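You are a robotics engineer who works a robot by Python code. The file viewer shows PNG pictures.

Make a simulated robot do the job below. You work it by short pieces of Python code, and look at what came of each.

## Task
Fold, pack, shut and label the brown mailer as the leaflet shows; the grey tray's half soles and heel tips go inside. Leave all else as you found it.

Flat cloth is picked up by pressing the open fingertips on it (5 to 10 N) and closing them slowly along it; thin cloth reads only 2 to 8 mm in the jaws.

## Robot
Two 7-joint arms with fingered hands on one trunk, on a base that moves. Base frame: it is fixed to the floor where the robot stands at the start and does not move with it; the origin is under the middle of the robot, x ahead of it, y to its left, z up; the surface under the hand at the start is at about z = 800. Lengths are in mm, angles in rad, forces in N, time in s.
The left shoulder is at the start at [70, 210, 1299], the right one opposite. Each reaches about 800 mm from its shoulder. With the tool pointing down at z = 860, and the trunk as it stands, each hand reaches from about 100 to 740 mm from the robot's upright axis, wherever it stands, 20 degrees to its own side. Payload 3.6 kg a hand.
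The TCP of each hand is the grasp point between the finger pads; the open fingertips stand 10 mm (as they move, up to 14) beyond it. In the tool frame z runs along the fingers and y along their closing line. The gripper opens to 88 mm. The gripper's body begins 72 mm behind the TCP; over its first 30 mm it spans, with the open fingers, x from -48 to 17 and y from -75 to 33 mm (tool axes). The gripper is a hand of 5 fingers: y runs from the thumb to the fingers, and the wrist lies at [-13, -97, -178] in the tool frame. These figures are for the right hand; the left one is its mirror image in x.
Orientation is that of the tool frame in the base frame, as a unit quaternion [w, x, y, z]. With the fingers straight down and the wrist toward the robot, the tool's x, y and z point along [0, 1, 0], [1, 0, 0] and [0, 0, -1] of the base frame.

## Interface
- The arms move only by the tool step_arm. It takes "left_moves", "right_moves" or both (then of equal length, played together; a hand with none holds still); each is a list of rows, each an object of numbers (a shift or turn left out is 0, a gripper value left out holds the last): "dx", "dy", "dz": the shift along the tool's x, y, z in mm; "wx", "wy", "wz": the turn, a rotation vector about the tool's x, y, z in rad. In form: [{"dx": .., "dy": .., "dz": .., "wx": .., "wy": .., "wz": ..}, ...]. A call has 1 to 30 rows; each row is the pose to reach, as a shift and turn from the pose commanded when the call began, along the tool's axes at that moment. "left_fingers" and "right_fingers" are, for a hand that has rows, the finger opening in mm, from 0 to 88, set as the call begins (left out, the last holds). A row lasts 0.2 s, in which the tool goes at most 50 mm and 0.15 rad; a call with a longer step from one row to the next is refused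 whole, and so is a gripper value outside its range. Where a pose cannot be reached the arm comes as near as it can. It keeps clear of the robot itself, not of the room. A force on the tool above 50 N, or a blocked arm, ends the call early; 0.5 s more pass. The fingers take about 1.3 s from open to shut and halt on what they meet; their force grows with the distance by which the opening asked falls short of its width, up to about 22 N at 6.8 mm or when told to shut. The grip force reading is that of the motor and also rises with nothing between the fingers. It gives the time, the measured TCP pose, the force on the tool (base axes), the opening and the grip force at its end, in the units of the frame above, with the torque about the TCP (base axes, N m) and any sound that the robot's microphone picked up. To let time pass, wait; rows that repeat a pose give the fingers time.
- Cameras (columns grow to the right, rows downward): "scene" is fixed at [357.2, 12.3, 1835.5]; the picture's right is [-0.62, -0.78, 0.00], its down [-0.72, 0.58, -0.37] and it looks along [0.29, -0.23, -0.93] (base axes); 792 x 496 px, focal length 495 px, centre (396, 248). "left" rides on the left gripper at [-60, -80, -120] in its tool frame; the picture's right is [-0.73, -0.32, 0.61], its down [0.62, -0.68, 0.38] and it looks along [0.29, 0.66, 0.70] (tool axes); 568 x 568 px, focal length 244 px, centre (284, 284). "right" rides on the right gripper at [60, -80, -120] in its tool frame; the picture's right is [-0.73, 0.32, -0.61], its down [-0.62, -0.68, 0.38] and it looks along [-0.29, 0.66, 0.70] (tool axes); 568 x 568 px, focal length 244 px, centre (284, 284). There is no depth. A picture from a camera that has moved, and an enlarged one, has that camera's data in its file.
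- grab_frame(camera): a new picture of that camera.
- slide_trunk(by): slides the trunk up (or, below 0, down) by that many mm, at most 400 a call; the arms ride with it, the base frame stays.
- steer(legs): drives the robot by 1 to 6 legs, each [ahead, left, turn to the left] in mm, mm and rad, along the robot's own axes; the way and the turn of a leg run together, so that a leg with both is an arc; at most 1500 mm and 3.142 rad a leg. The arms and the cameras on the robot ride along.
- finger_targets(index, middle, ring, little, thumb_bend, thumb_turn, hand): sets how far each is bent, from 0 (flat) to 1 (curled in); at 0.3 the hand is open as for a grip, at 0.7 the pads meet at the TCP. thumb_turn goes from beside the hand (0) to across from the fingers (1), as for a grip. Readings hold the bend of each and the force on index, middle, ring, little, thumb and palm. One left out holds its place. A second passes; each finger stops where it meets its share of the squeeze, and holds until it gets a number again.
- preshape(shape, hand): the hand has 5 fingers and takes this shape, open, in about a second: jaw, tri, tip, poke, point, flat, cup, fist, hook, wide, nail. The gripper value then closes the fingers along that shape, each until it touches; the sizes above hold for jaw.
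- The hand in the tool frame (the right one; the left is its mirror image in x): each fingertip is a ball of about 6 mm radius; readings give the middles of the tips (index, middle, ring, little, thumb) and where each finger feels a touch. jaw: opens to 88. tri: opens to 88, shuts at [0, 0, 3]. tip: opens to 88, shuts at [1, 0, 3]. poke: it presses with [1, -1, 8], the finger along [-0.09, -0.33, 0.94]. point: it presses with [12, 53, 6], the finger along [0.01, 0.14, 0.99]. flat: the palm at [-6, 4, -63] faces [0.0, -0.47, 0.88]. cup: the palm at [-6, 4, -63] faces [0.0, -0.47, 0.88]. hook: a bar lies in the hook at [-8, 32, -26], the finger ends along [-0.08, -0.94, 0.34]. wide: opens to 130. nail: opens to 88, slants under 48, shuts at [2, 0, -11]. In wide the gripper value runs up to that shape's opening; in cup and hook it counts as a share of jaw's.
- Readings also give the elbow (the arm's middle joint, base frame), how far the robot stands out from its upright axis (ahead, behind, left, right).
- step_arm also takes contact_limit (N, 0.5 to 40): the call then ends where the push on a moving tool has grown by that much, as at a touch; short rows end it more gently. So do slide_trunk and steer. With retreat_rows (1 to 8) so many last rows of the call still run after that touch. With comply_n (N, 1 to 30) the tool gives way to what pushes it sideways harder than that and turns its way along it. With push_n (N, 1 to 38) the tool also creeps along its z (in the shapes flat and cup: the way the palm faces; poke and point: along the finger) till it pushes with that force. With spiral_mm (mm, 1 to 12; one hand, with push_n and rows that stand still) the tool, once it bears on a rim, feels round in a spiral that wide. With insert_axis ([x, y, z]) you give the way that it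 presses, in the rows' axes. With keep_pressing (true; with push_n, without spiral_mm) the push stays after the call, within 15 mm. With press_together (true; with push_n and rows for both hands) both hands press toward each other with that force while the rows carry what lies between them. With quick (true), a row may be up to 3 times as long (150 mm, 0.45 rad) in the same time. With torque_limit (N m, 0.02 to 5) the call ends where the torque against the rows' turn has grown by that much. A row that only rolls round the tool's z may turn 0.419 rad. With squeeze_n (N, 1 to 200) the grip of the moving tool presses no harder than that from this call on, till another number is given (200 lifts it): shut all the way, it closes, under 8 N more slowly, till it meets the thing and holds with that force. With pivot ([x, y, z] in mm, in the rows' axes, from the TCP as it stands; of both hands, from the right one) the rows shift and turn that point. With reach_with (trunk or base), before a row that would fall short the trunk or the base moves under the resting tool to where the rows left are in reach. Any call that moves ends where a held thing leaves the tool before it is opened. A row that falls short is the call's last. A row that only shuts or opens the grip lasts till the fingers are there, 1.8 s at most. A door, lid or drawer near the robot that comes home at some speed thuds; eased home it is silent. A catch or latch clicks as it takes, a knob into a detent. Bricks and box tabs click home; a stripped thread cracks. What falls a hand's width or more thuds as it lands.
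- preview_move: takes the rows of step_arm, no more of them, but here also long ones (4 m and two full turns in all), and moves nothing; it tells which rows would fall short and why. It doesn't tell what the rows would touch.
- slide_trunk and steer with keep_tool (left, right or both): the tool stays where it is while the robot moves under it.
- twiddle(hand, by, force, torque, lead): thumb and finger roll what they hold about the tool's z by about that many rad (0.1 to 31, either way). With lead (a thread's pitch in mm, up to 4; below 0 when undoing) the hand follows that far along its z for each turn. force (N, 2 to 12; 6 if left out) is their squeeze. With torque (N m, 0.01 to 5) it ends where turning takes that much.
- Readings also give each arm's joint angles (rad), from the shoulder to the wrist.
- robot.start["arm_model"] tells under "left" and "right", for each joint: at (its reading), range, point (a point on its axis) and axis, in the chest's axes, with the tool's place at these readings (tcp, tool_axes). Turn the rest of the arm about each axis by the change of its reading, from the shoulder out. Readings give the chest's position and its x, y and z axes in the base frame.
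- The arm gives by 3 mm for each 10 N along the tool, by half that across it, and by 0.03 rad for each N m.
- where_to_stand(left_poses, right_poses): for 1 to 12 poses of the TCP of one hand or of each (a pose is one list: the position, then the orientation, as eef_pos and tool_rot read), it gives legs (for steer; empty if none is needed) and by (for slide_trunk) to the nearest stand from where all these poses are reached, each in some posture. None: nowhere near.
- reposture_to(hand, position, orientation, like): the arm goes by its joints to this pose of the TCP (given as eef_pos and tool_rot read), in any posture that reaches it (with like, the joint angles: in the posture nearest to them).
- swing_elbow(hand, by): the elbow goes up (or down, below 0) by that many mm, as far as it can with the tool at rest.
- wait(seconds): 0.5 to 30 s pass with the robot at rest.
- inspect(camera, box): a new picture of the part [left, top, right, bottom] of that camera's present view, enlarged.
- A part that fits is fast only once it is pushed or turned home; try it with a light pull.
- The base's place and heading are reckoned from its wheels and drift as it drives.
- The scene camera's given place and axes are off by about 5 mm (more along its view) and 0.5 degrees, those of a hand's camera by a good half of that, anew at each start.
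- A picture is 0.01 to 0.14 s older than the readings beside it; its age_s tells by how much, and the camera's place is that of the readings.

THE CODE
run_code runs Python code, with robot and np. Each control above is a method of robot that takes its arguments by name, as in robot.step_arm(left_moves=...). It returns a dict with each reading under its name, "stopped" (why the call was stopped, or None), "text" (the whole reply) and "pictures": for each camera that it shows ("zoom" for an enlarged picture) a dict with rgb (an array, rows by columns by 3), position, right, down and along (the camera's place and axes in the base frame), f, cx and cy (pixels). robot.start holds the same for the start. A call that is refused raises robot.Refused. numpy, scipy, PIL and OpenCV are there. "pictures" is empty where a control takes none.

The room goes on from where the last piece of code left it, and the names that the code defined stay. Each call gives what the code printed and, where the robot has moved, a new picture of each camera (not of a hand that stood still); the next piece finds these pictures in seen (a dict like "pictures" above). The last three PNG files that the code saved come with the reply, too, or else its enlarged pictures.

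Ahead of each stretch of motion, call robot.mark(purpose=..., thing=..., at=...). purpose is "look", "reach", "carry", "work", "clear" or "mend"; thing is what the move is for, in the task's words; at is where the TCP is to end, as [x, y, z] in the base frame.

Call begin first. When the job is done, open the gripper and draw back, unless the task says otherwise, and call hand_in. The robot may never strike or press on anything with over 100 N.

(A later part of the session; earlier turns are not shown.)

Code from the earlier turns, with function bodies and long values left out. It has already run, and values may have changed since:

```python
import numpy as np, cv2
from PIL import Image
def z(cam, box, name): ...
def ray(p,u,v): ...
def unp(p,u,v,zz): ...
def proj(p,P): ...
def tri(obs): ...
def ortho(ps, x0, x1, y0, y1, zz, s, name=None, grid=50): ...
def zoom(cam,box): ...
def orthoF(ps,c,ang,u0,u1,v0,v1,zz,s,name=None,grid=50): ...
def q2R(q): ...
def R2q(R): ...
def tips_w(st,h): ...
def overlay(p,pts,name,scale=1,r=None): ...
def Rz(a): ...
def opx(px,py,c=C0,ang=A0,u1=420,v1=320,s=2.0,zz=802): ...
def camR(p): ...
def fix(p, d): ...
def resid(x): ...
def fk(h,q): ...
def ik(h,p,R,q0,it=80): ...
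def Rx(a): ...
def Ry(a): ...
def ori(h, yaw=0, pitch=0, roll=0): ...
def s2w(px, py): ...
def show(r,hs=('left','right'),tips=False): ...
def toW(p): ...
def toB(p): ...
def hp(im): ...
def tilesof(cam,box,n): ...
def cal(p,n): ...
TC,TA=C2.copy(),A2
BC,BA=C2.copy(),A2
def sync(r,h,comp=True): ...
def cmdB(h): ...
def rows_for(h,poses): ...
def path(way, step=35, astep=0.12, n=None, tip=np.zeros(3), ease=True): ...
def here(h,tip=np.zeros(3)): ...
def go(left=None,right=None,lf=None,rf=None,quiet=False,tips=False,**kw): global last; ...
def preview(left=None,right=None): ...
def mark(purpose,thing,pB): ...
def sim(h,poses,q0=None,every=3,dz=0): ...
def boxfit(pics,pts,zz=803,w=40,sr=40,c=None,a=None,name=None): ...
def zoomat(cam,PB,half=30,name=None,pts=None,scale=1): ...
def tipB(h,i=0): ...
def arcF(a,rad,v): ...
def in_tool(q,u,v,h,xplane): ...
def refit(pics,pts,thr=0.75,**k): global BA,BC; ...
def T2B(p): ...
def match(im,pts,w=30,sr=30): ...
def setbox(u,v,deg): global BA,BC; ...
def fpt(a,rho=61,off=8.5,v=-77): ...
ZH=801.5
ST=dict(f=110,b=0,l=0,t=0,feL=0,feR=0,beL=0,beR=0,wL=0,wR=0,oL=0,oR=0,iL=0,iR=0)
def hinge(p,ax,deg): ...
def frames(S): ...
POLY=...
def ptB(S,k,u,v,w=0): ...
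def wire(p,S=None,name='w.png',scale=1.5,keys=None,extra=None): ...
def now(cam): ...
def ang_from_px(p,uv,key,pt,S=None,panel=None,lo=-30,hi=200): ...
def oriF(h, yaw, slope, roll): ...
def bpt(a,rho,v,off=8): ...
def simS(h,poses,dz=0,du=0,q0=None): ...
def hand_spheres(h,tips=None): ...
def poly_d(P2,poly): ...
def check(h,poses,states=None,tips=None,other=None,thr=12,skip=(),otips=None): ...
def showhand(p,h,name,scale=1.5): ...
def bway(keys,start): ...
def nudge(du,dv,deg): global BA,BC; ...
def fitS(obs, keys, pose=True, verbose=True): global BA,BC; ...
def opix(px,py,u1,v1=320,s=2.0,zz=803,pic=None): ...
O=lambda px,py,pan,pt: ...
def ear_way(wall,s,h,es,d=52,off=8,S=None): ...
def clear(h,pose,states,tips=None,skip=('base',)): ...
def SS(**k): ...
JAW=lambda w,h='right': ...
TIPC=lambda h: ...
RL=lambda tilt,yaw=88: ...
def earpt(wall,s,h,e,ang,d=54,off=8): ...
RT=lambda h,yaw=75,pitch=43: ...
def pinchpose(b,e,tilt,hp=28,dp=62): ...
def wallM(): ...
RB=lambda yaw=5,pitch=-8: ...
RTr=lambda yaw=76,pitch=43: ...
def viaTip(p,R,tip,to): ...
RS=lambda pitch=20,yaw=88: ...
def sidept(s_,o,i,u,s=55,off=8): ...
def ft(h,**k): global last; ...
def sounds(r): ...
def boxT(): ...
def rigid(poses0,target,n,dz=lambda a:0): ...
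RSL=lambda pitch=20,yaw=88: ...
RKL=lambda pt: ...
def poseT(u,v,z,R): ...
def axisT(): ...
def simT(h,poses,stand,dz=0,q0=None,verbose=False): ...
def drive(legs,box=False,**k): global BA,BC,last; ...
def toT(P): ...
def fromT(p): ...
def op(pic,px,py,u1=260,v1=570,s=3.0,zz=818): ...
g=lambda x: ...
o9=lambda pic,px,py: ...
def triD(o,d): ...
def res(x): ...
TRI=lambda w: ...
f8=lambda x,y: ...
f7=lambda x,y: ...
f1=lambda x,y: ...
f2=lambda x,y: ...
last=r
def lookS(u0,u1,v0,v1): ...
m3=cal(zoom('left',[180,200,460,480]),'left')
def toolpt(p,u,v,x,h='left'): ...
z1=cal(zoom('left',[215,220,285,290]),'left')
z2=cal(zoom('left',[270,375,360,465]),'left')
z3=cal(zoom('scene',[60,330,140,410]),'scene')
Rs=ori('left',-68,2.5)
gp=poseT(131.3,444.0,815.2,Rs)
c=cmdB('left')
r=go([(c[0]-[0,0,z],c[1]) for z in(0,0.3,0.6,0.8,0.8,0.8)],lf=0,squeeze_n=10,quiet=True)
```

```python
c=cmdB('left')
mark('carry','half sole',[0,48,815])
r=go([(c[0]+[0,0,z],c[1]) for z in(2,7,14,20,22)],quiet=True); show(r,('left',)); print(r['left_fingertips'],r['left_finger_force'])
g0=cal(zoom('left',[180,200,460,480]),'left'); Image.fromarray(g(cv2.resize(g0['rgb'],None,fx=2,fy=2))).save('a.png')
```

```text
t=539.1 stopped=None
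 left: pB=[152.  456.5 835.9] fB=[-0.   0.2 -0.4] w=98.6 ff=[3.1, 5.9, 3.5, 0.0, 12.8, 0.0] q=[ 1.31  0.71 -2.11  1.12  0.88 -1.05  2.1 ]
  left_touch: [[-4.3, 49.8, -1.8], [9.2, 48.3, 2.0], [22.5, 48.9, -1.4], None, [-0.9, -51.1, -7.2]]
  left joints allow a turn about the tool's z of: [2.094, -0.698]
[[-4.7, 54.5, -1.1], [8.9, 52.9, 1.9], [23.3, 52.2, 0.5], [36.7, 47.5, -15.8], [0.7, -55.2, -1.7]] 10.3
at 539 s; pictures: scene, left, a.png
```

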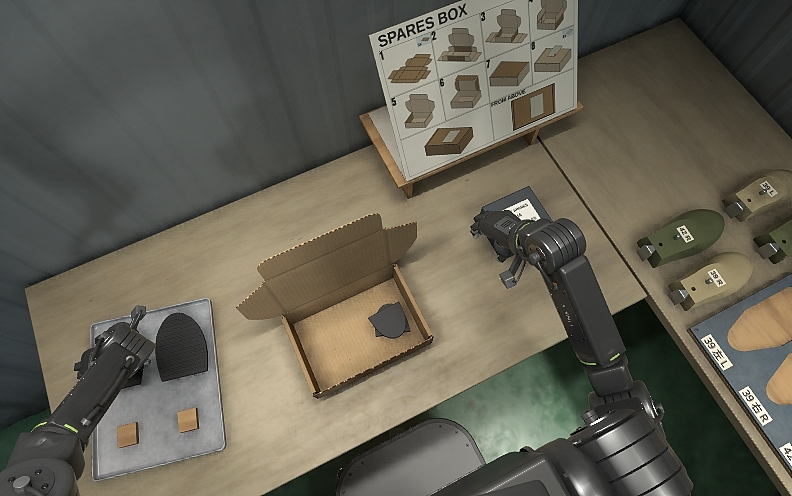

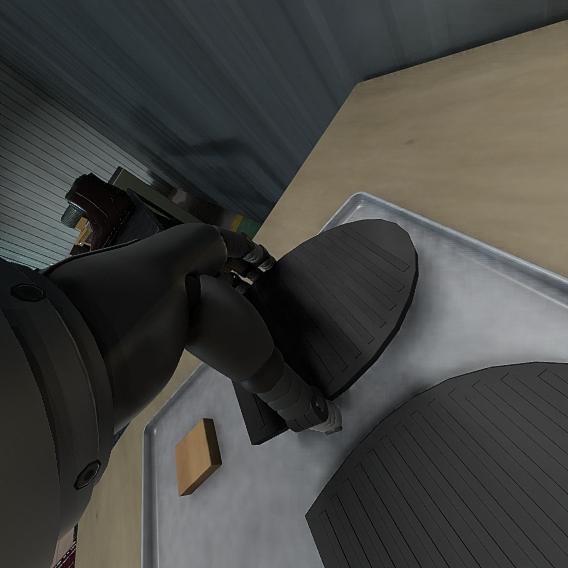

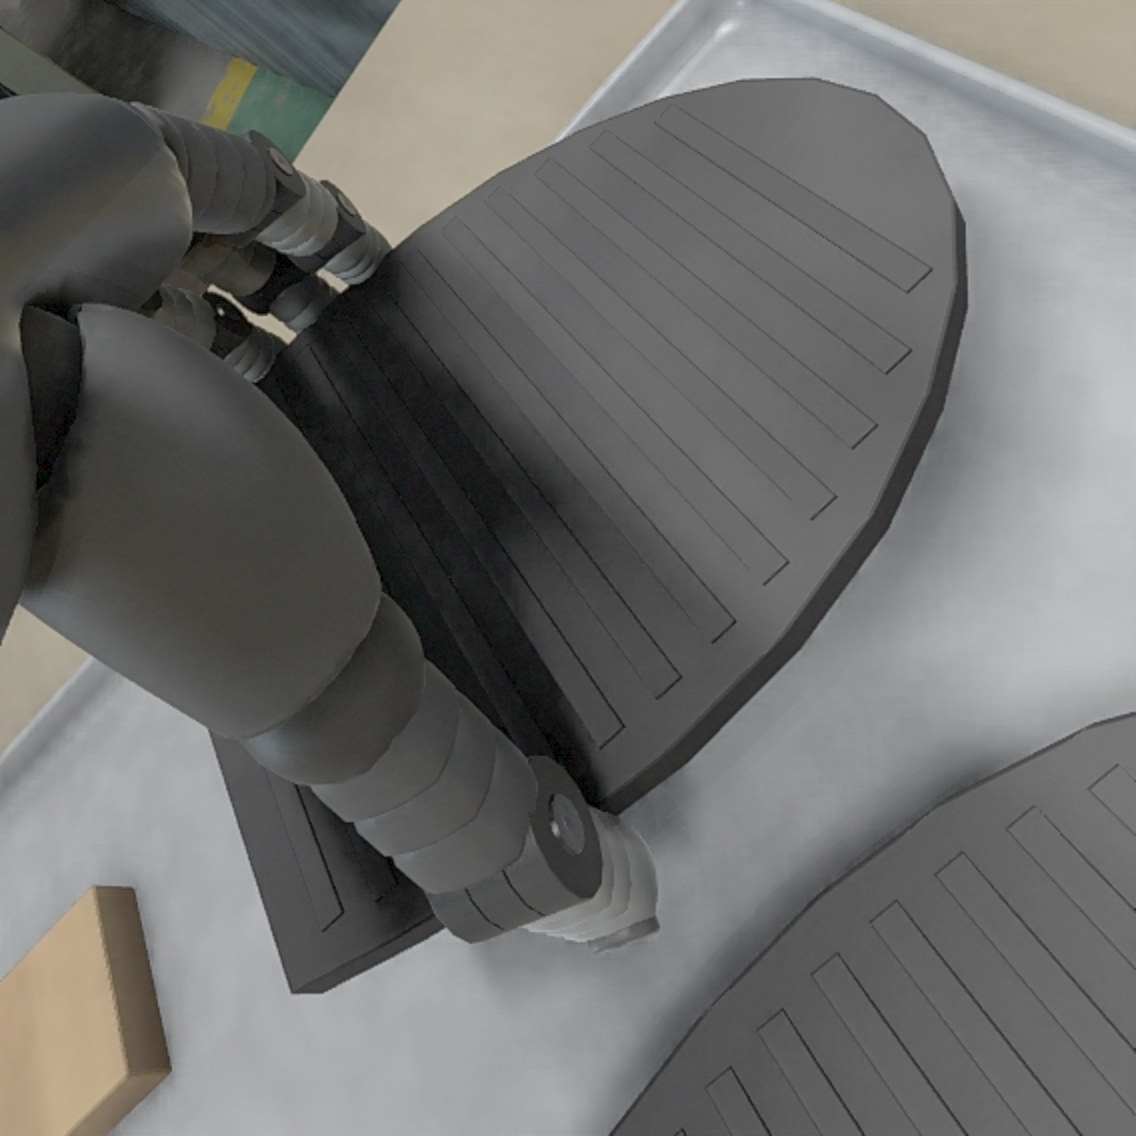

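```python
SOLE=np.array([[-82.7,14.3],[-78,35],[-55,48],[-20,52],[20,48],[57.5,38],[42,-49.6],[0,-50],[-40,-42],[-68,-20]])
def solechk(P,S=SOLE):
    F=frames(ST); res={}
    for k,(p,R) in enumerate(P):
        X=p+np.c_[S,np.zeros(len(S))]@R.T
        for key,poly in POLY.items():
            Y=(np.c_[X,np.ones(len(X))]@np.linalg.inv(F[key]).T)[:,:3]; d=(np.hypot(poly_d(Y[:,:2],poly),Y[:,2]-ZH)-1.5).min()
            if key not in res or d<res[key][0]: res[key]=(round(float(d),1),k)
    print('sole',{k:v for k,v in res.items() if v[0]<20})
c=here('left')
mid=(np.array([0,250,852.]),ori('left',-2,2.5))
P1=path([c,((75,365,842),ori('left',-38,2.5)),mid],step=30,astep=0.11)
pl=(np.array([-3,55,812.3]),ori('left',10,2))
P2=path([mid,((-2,236,890),ori('left',4,2.5)),((-3,170,900),ori('left',9,2.5)),((-3,75,898),pl[1]),((-3,53,870),pl[1]),((-3,54,840),pl[1]),(pl[0]+[0,0,5],pl[1])],step=28)+[(pl[0]+[0,0,1.5],pl[1]),pl]
check('left',P1+P2); solechk(P1+P2); simS('left',P1+P2); print(len(P1),len(P2))
r=go(P1,quiet=True); show(r,('left',)); print(r['left_fingertips'])
g1=cal(zoom('left',[180,200,460,480]),'left'); Image.fromarray(g(cv2.resize(g1['rgb'],None,fx=2,fy=2))).save('a.png')
```

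```text
left 28 rows: {'table': (5.1, 27, 'thumb tip'), 'tray': (3.3, 0, 'thumb tip'), 'base': (2.1, 27, 'thumb tip')}
sole {'base': (7.6, 27), 'feL': (16.2, 25), 'beL': (16.2, 27), 'oL': (19.2, 27), 'sL': (13.9, 22), 'iL': (12.9, 27)}
left dz 0 du 0 err [0.04 0.  ] min [ 0.42  0.43 -1.73  1.23 -0.07 -1.39  1.14] max [ 1.11  1.04 -1.17  2.21  0.64 -1.09  1.98]
13 15
t=542.3 stopped=None
 left: pB=[  1.9 249.2 850.6] fB=[-0.6  0.1 -0.3] w=97.2 ff=[3.0, 5.3, 3.2, 0.0, 11.7, 0.0] q=[ 1.26  0.94 -2.17  2.07  0.09 -1.04  1.89]
  left_touch: [[-4.7, 50.2, -0.6], [9.7, 49.0, 2.1], [22.0, 48.6, -2.1], None, [-0.1, -51.1, -6.1]]
  left joints allow a turn about the tool's z of: [5.934, -1.222]
[[-4.7, 54.5, -1.1], [9.8, 52.9, 1.8], [22.7, 51.0, -0.5], [36.7, 47.5, -15.8], [-0.9, -55.9, -1.5]]
at 542 s; pictures: scene, left, a.png
```

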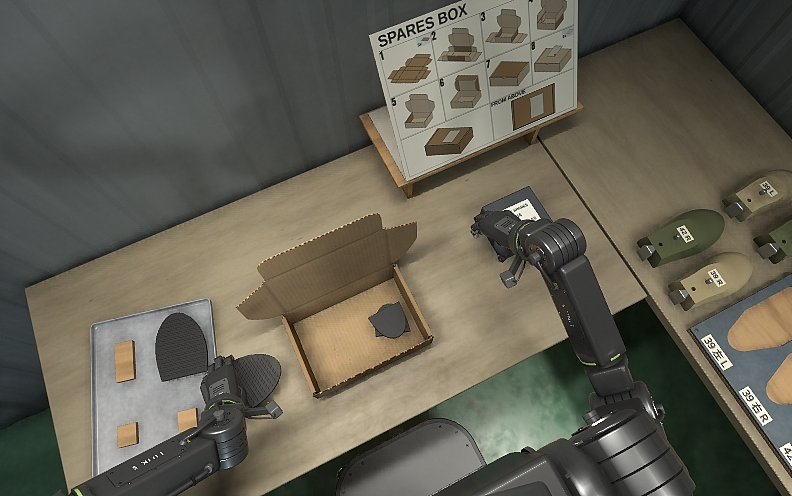

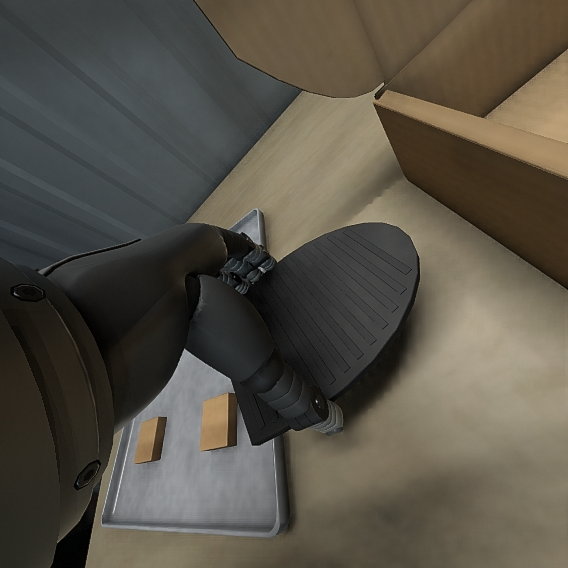

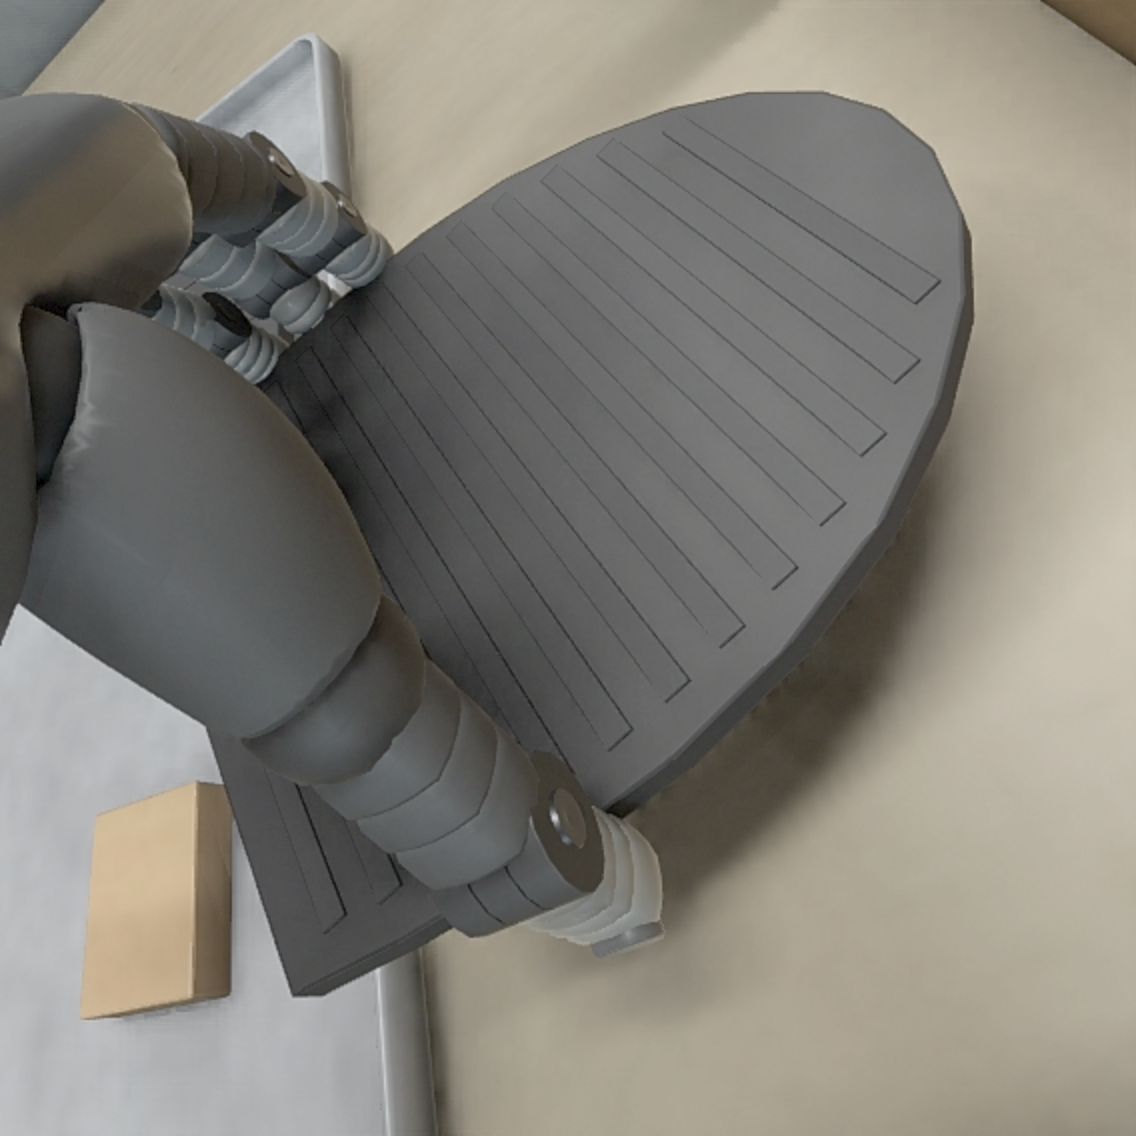

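```python
r=go(P2,quiet=True); show(r,('left',),tips=True)
```

```text
t=545.6 stopped=None
 left: pB=[ -0.4  53.6 810.6] fB=[-0.2  0.1 -0.4] w=95.8 ff=[3.4, 5.0, 4.3, 0.1, 12.3, 0.0] q=[ 1.1   0.38 -2.05  1.8   0.19 -1.18  1.84]
   tipsB=[(52.5, 39.7, 813.3), (52.2, 53.8, 809.0), (53.7, 67.3, 812.8), (52.2, 81.7, 828.1), (-55.6, 62.2, 810.4)]
  left_touch: [[-5.5, 49.5, -1.8], [8.4, 49.4, 3.2], [22.9, 47.0, 0.1], None, [-0.6, -51.5, -4.7]]
  left joints allow a turn about the tool's z of: [6.283, -1.396]
at 546 s; pictures: scene, left
```

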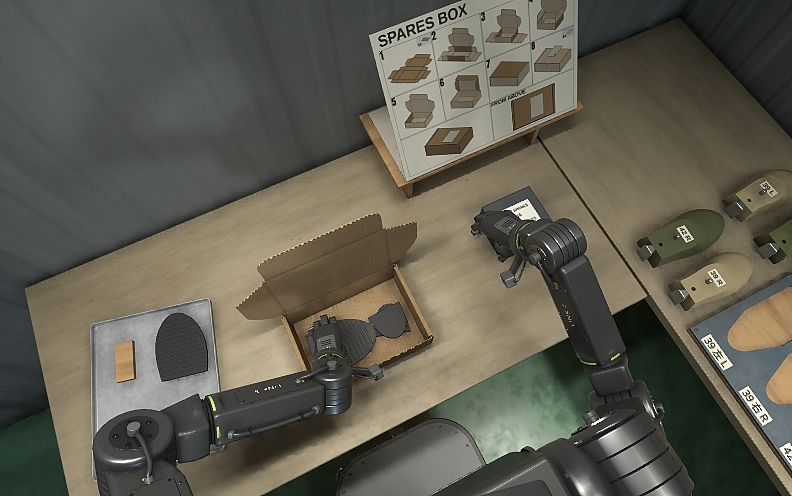

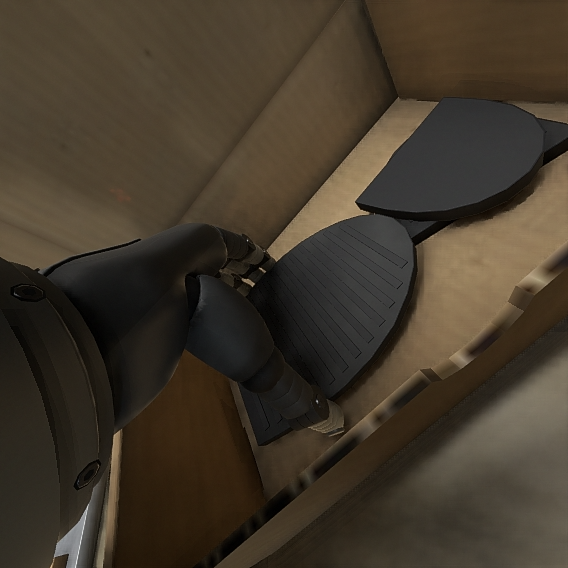

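```python
sync(last,'left'); c=here('left')
A=[(c[0]+[0,0,z],c[1]) for z in(0,0,1,8)]
Rs=ori('left',-90,1); hov=poseT(125,329.5,831,Rs)
P=A+path([A[-1],(c[0]+[0,0,55],c[1]),((0,90,900),ori('left',2,2)),((10,200,902),ori('left',-25,2)),((100,325,880),ori('left',-70,1)),(hov[0]+[0,0,18],ori('left',-88,1)),hov],step=38,astep=0.14)
WIDE=[[-5,60,-3.5],[9,60.5,-2.5],[23,62,-5.5],[36.5,58,-23],[0,-61.5,-4.6]]
check('left',P,tips=WIDE); simS('left',P); print(len(P)); preview(left=P+[poseT(125,329.5,814,ori('left',-90,2.5))])
```

```text
left 22 rows: {'table': (6.3, 0, 'thumb tip'), 'tray': (1.5, 21, 'thumb tip'), 'base': (3.3, 0, 'thumb tip'), 'f': (11.9, 0, 'thumb tip'), 'b': (10.1, 0, 'ring tip'), 'wL': (11.3, 16, 'cam')}
left dz 0 du 0 err [0.05 0.  ] min [ 0.52  0.44 -2.31  0.99 -0.02 -1.41  1.15] max [ 1.55  0.72 -1.26  2.14  1.09 -1.22  2.42]
22
every row is in reach
left fingertips at the last pose, as now bent (base frame): [[811.0, 306.0, 817.0], [797.0, 307.0, 813.0], [783.0, 309.0, 816.0], [768.0, 308.0, 832.0], [784.0, 199.0, 812.0]]
at 546 s; pictures: scene
```

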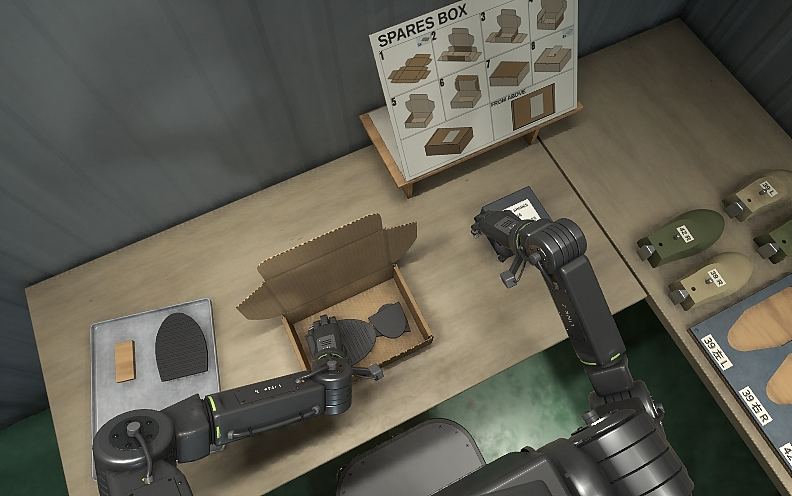

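```python
P=A+path([A[-1],(c[0]+[0,0,55],c[1]),((0,90,900),ori('left',2,2)),((5,215,902),ori('left',-22,2)),((80,345,878),ori('left',-62,1)),(hov[0]+[0,3,18],ori('left',-87,1)),hov],step=38,astep=0.14)
check('left',P,tips=WIDE,thr=25)
mark('reach','half sole',hov[0])
r=go(P,lf=110,quiet=True); show(r,('left',)); print(r['left_fingertips'])
lookS(40,200,240,400)
```

```text
left 22 rows: {'table': (6.3, 0, 'thumb tip'), 'tray': (1.5, 21, 'thumb tip'), 'base': (3.3, 0, 'thumb tip'), 'f': (11.9, 5, 'thumb tip'), 'b': (10.1, 0, 'ring tip'), 'l': (13.2, 5, 'ring tip'), 'feL': (24.8, 1, 'little'), 'beL': (19.9, 0, 'little'), 'wL': (16.2, 8, 'ring tip'), 'oL': (20.9, 0, 'little'), 'sL': (14.6, 2, 'little'), 'iL': (14.6, 0, 'little')}
t=551.4 stopped=None
 left: pB=[145.4 340.9 830.2] fB=[ 0.7  0.9 -1.1] w=110.6 ff=[0.0, 0.0, 0.1, 0.0, 0.1, 0.1] q=[ 1.28  0.42 -2.08  1.    1.14 -1.36  2.41]
  left joints allow a turn about the tool's z of: [2.967, -0.349]
[[-5.2, 59.8, -4.6], [9.3, 61.7, -4.4], [22.6, 62.0, -5.6], [36.3, 58.6, -24.4], [0.3, -61.1, -5.6]]
[124.7 328.  830.2] [array([130. , 387.7, 835.8]), array([115.5, 389.7, 835.7]), array([102.2, 390. , 837. ]), array([ 88.6, 386.3, 855.8]), array([124.3, 266.9, 834.7])]
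at 551 s; pictures: scene, left, a.png, o.png
```

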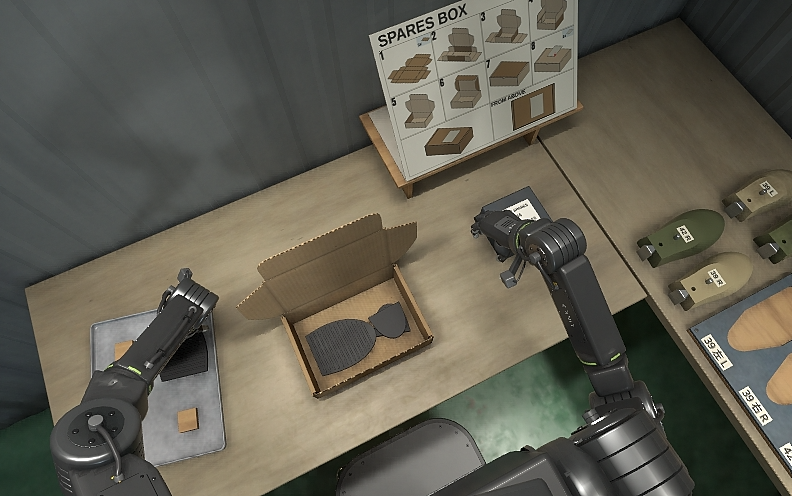

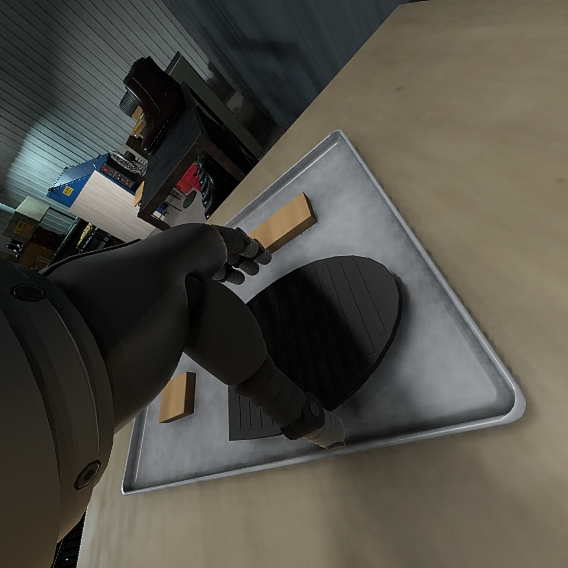

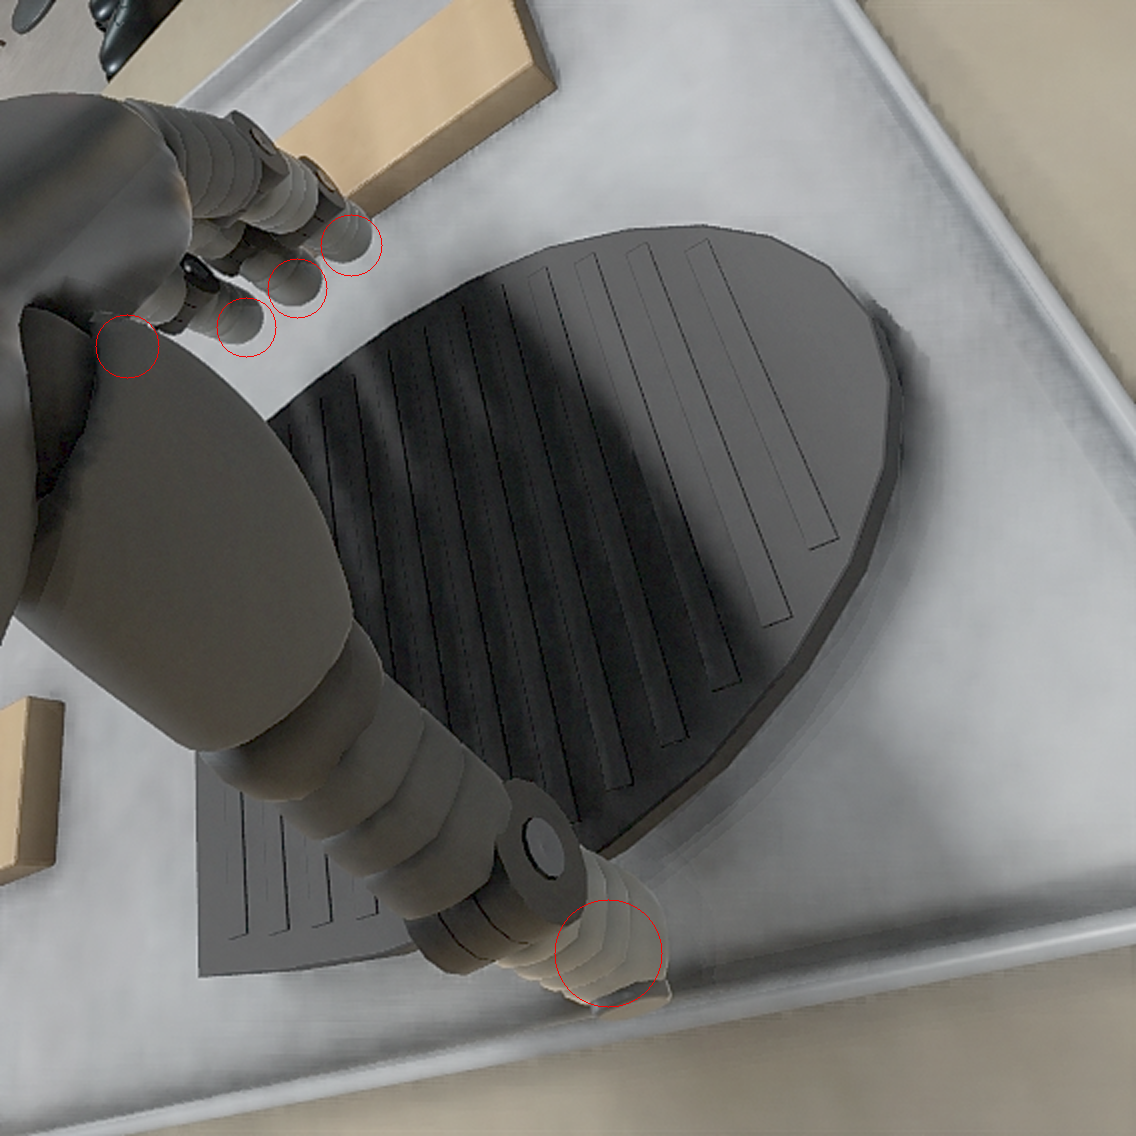

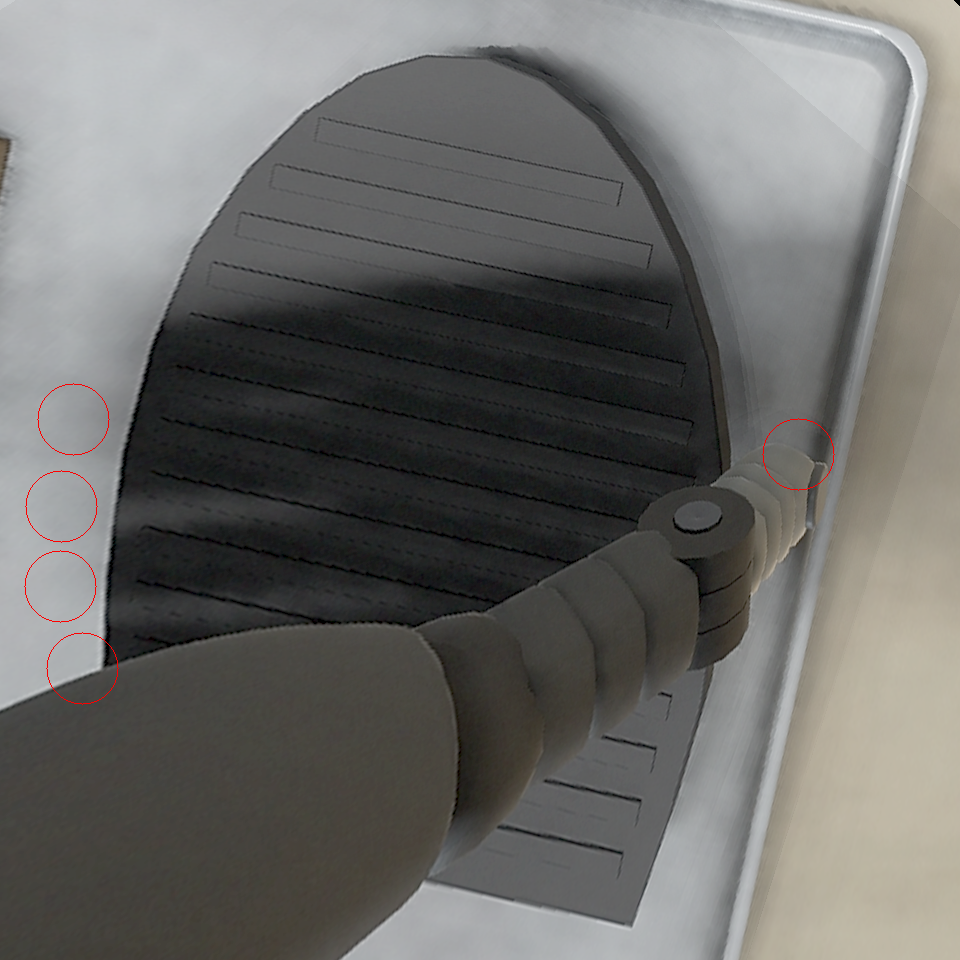

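```python
sync(last,'left'); c=here('left')
Rs=ori('left',-90,1.7); gp=poseT(124.5,331.0,813.9,Rs)
r=go([(gp[0]+[0,-1,12],Rs),(gp[0]+[0,0,7],Rs),(gp[0]+[0,0,3.5],Rs),(gp[0]+[0,0,1],Rs),gp,gp],contact_limit=3.5,quiet=True); show(r,('left',))
if not r['stopped']:
    r=go([gp]*5,lf=0,squeeze_n=10,quiet=True); show(r,('left',)); print(r['left_fingertips'],r['left_finger_force'])
lookS(40,200,240,400)
```

```text
t=552.8 stopped=None
 left: pB=[146.3 346.1 814.1] fB=[ 0.1 -0.3  0.6] w=110.6 ff=[0.0, 0.0, 0.0, 0.0, 0.5, 0.1] q=[ 1.26  0.38 -2.12  0.92  1.17 -1.31  2.41]
  left_touch: [None, None, None, None, [0.3, -54.7, -6.5]]
  left joints allow a turn about the tool's z of: [2.967, -0.349]
t=554.7 stopped=None
 left: pB=[145.1 343.6 816.3] fB=[ 0.5 -0.6  2.6] w=94.1 ff=[5.3, 4.2, 2.9, 0.1, 13.9, 0.1] q=[ 1.26  0.39 -2.12  0.92  1.16 -1.31  2.41]
  left_mean force: [-0.18, -0.32, 1.3]
  left_touch: [[-5.0, 43.9, -5.6], [9.8, 47.4, 0.7], [25.0, 48.1, -2.6], None, [-0.9, -53.3, -5.4]]
  right_mean force: [-0.07, -0.04, -0.12]
  left joints allow a turn about the tool's z of: [2.967, -0.349]
[[-5.2, 48.8, 1.7], [9.1, 50.5, 4.0], [22.9, 53.3, -1.0], [35.8, 43.5, -13.9], [-1.1, -56.8, -2.3]] 9.4
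[124.4 330.7 816.3] [array([129.2, 379.6, 815.8]), array([114.9, 381.3, 813.5]), array([101.1, 383.8, 818.6]), array([ 88.2, 373.6, 831.2]), array([125.9, 273.9, 817.2])]
at 555 s; pictures: scene, left, a.png, o.png
```

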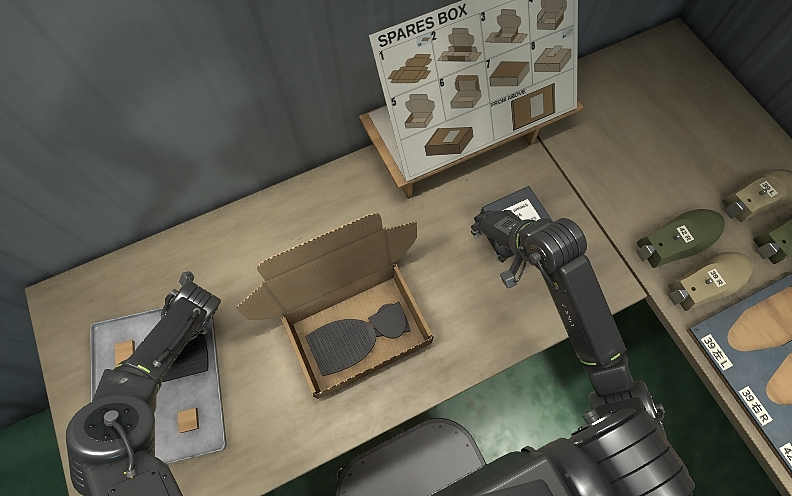

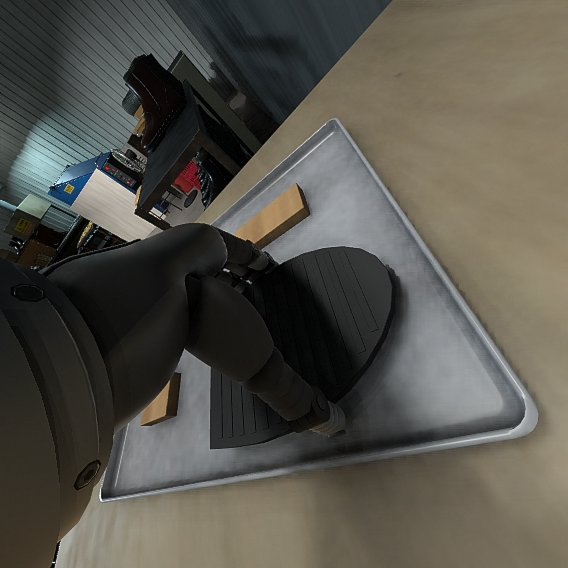

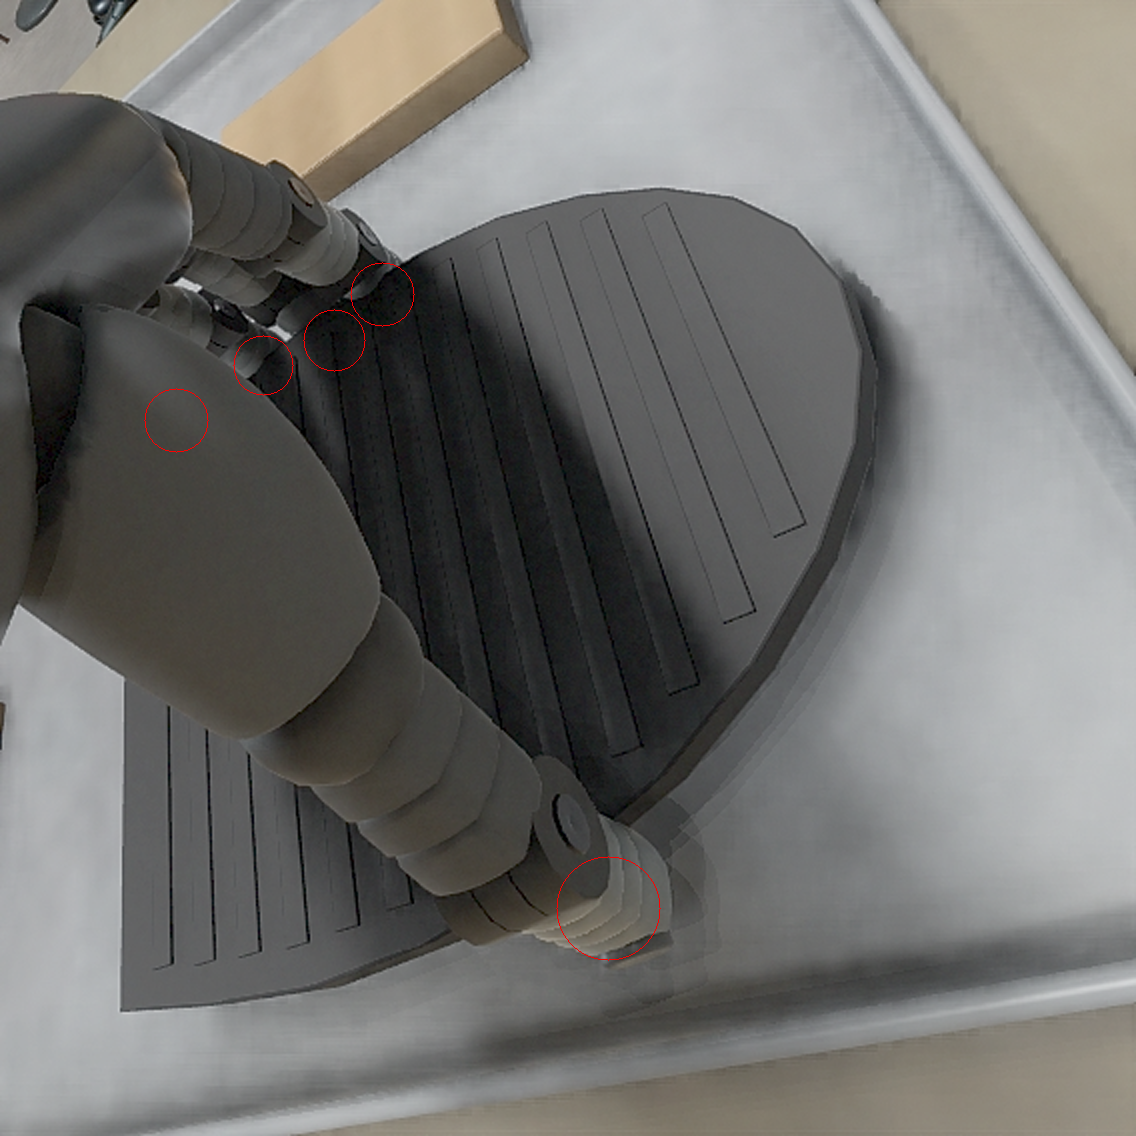

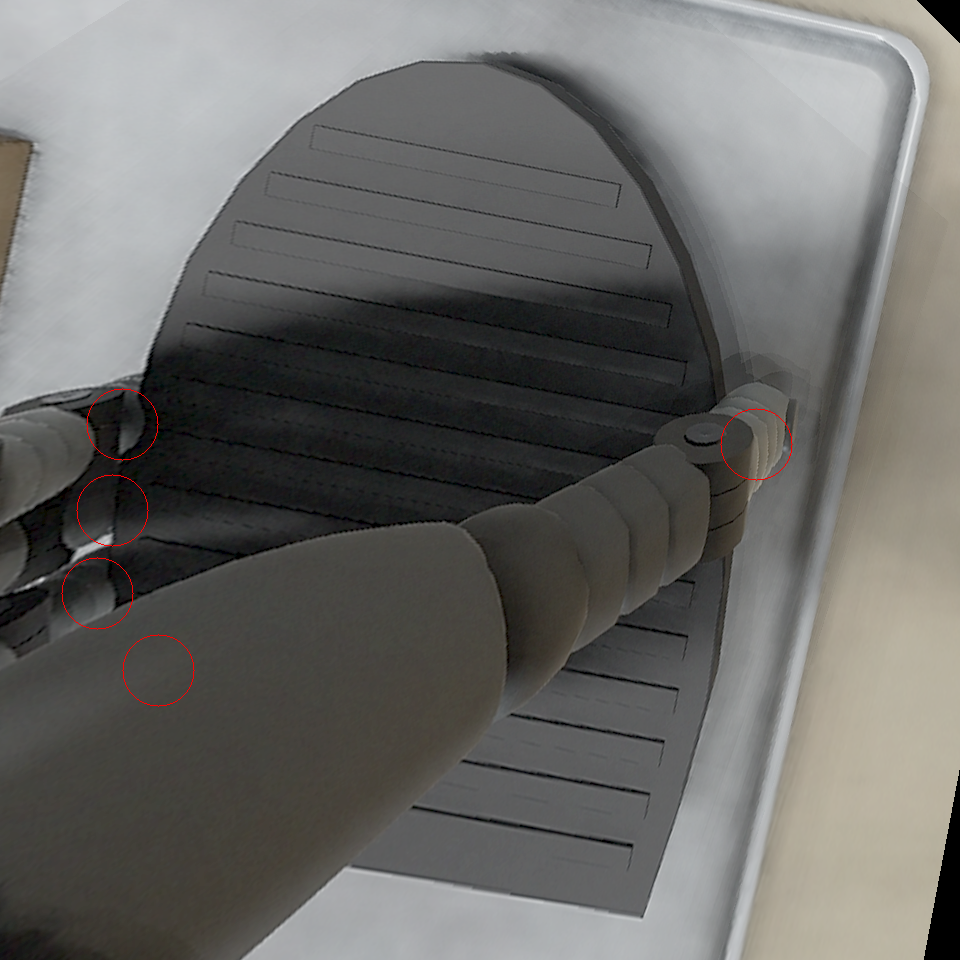

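```python
c=cmdB('left')
SOLE2=np.array([[-65,-7],[-55,22],[-25,43],[10,50],[58,51],[77,-38],[30,-51],[-10,-49],[-45,-35]])
mark('carry','half sole',[-2,36,820])
r=go([(c[0]+[0,0,z],c[1]) for z in(3,9,17,24,26)],quiet=True); show(r,('left',)); print(r['left_fingertips'],r['left_finger_force'])
g0=cal(zoom('left',[180,200,460,480]),'left'); Image.fromarray(g(cv2.resize(g0['rgb'],None,fx=2,fy=2))).save('a.png')
sync(last,'left'); c=here('left')
pl=(np.array([-2,36,820.5]),ori('left',-12,2))
P=path([c,((85,335,850),ori('left',-62,2)),((5,262,872),ori('left',-28,2)),((-3,215,897),ori('left',-18,2)),((-3,150,901),ori('left',-14,2)),((-2,58,898),pl[1]),((-2,36,870),pl[1]),((-2,36,845),pl[1]),(pl[0]+[0,0,5],pl[1])],step=36,astep=0.135)+[(pl[0]+[0,0,1.5],pl[1]),pl]
check('left',P,thr=16); solechk(P,SOLE2); simS('left',P); print(len(P))
sb=cal(zoom('scene',[270,260,440,400]),'scene'); orthoF([sb],BC,BA,-100,100,-140,140,811,4.0,'o.png',grid=20);
```

```text
t=556.3 stopped=None
 left: pB=[145.3 346.1 840.9] fB=[ 0.8 -0.  -0.6] w=89.6 ff=[4.4, 3.8, 2.1, 0.1, 10.2, 0.1] q=[ 1.32  0.44 -2.11  1.04  1.16 -1.37  2.44]
  left_touch: [[-3.9, 42.8, -4.1], [9.7, 45.8, 0.6], [22.9, 47.8, -2.0], None, [1.3, -53.1, -5.3]]
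  left joints allow a turn about the tool's z of: [3.142, -0.524]
[[-4.6, 48.4, 1.8], [9.1, 50.5, 4.0], [22.8, 52.2, -0.5], [35.8, 43.5, -13.9], [-0.7, -57.7, -2.6]] 10.1
left 22 rows: {'table': (12.0, 21, 'middle tip'), 'tray': (7.0, 0, 'middle tip'), 'base': (9.0, 21, 'middle tip'), 'f': (10.6, 21, 'thumb')}
sole {'base': (15.7, 21), 'feL': (17.8, 21), 'beL': (17.9, 21), 'sL': (14.5, 17), 'iL': (14.4, 17)}
left dz 0 du 0 err [0. 0.] min [ 1.15  0.1  -2.29  1.15  0.28 -1.41  2.08] max [ 1.53  0.91 -1.92  2.19  1.04 -1.39  2.42]
22
at 556 s; pictures: scene, left, a.png, o.png
```

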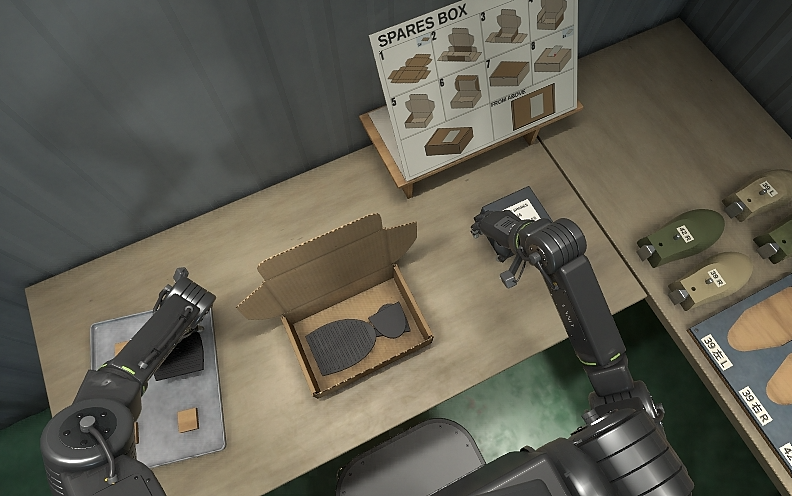

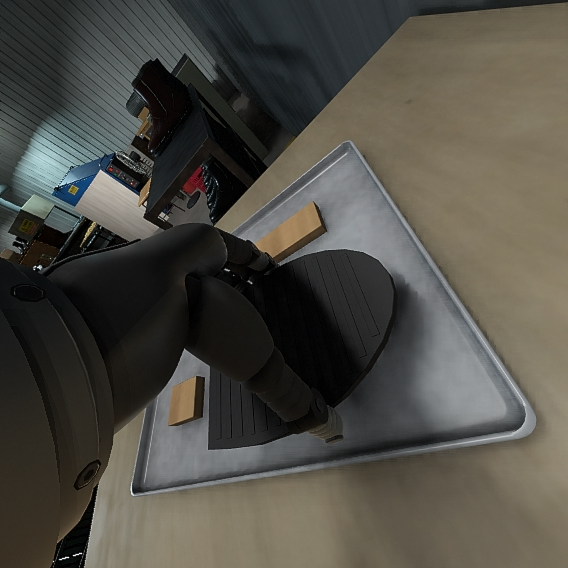

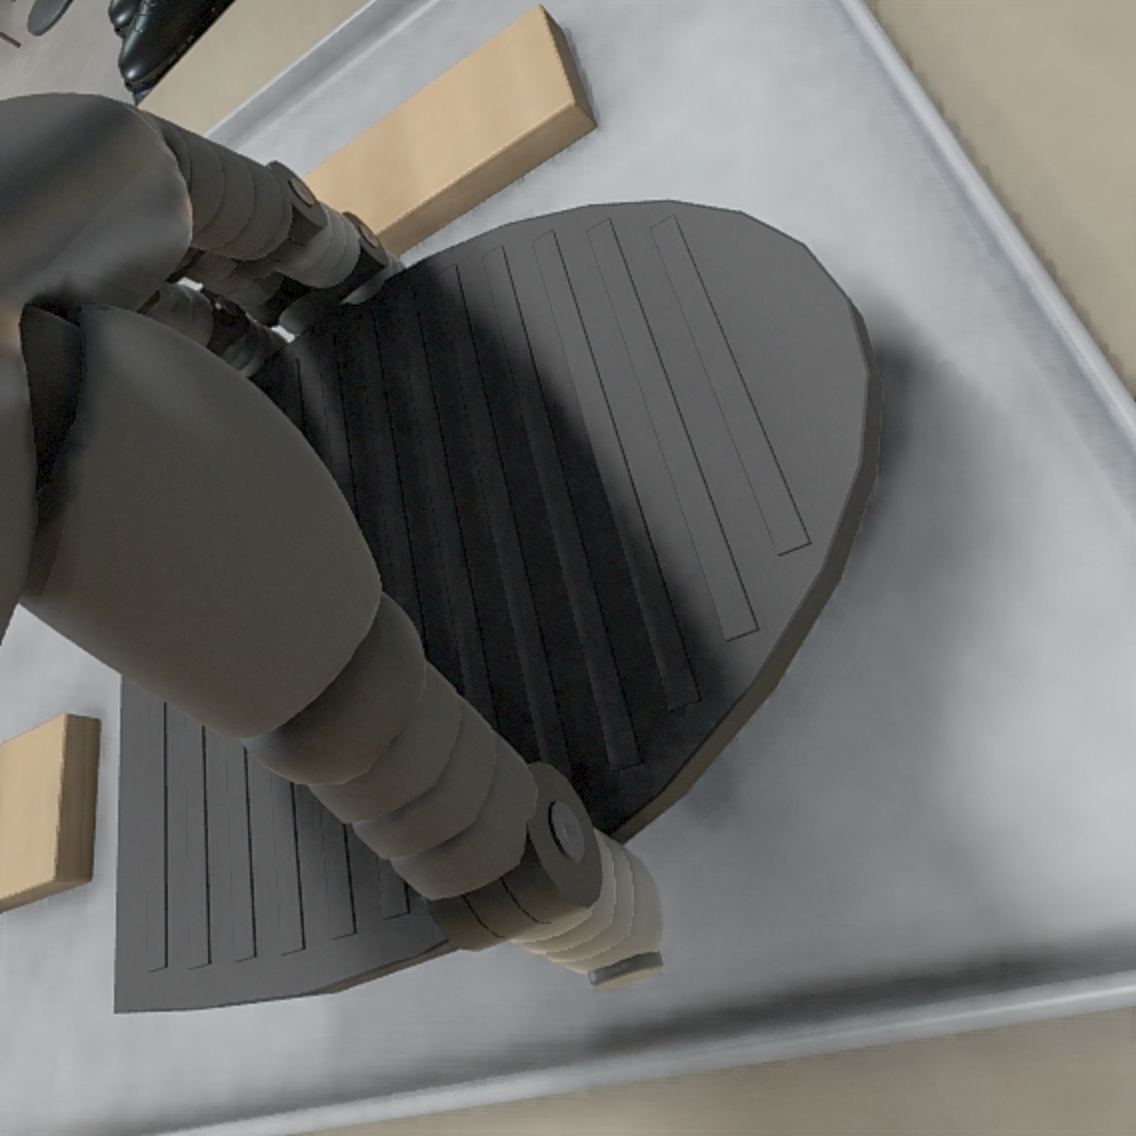

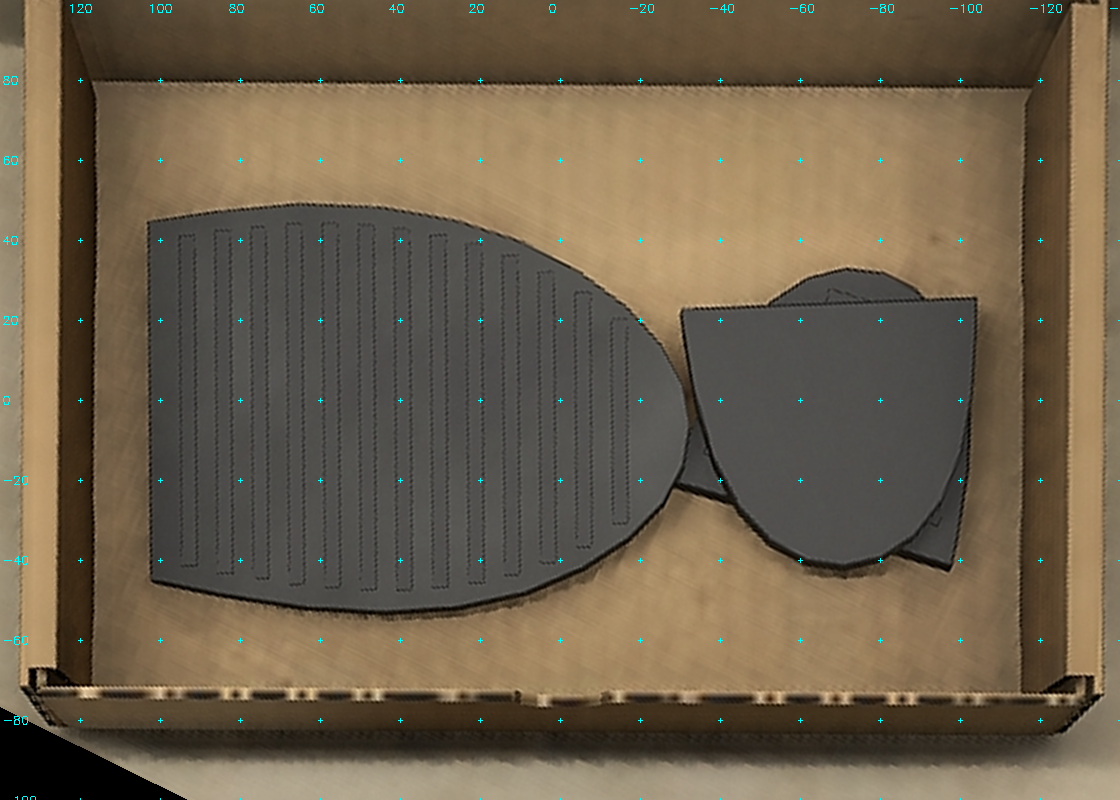

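```python
pl=(np.array([1,37,824.]),ori('left',-12,1.5))
P=path([c,((85,335,850),ori('left',-62,2)),((5,262,874),ori('left',-28,2)),((-3,215,899),ori('left',-18,2)),((-2,150,903),ori('left',-14,2)),((0,58,900),pl[1]),((1,37,872),pl[1]),((1,37,848),pl[1]),(pl[0]+[0,0,5],pl[1])],step=36,astep=0.135)+[(pl[0]+[0,0,1.5],pl[1]),pl]
r=go(P,quiet=True); show(r,('left',),tips=True)
st3=tilesof('scene',[80,285,240,490],(2,3))
orthoF(st3,TC,TA,-130,260,220,570,814,3.0,'o.png',grid=25);
```

```text
t=560.9 stopped=None
 left: pB=[ -1.5  35.4 823.2] fB=[-0.2  0.1 -1.1] w=90.7 ff=[4.4, 3.8, 3.2, 0.0, 11.2, 0.0] q=[ 1.34  0.08 -2.3   1.74  0.54 -1.34  2.37]
   tipsB=[(45.5, 39.8, 821.2), (45.0, 53.8, 820.1), (44.0, 68.4, 824.5), (33.8, 79.0, 838.1), (-59.0, 23.5, 824.9)]
  left_touch: [[-4.9, 43.1, -3.7], [8.9, 45.0, 2.2], [23.5, 47.5, -0.4], None, [0.3, -54.6, -5.5]]
  left joints allow a turn about the tool's z of: [6.283, -1.047]
at 561 s; pictures: scene, left, o.png
```

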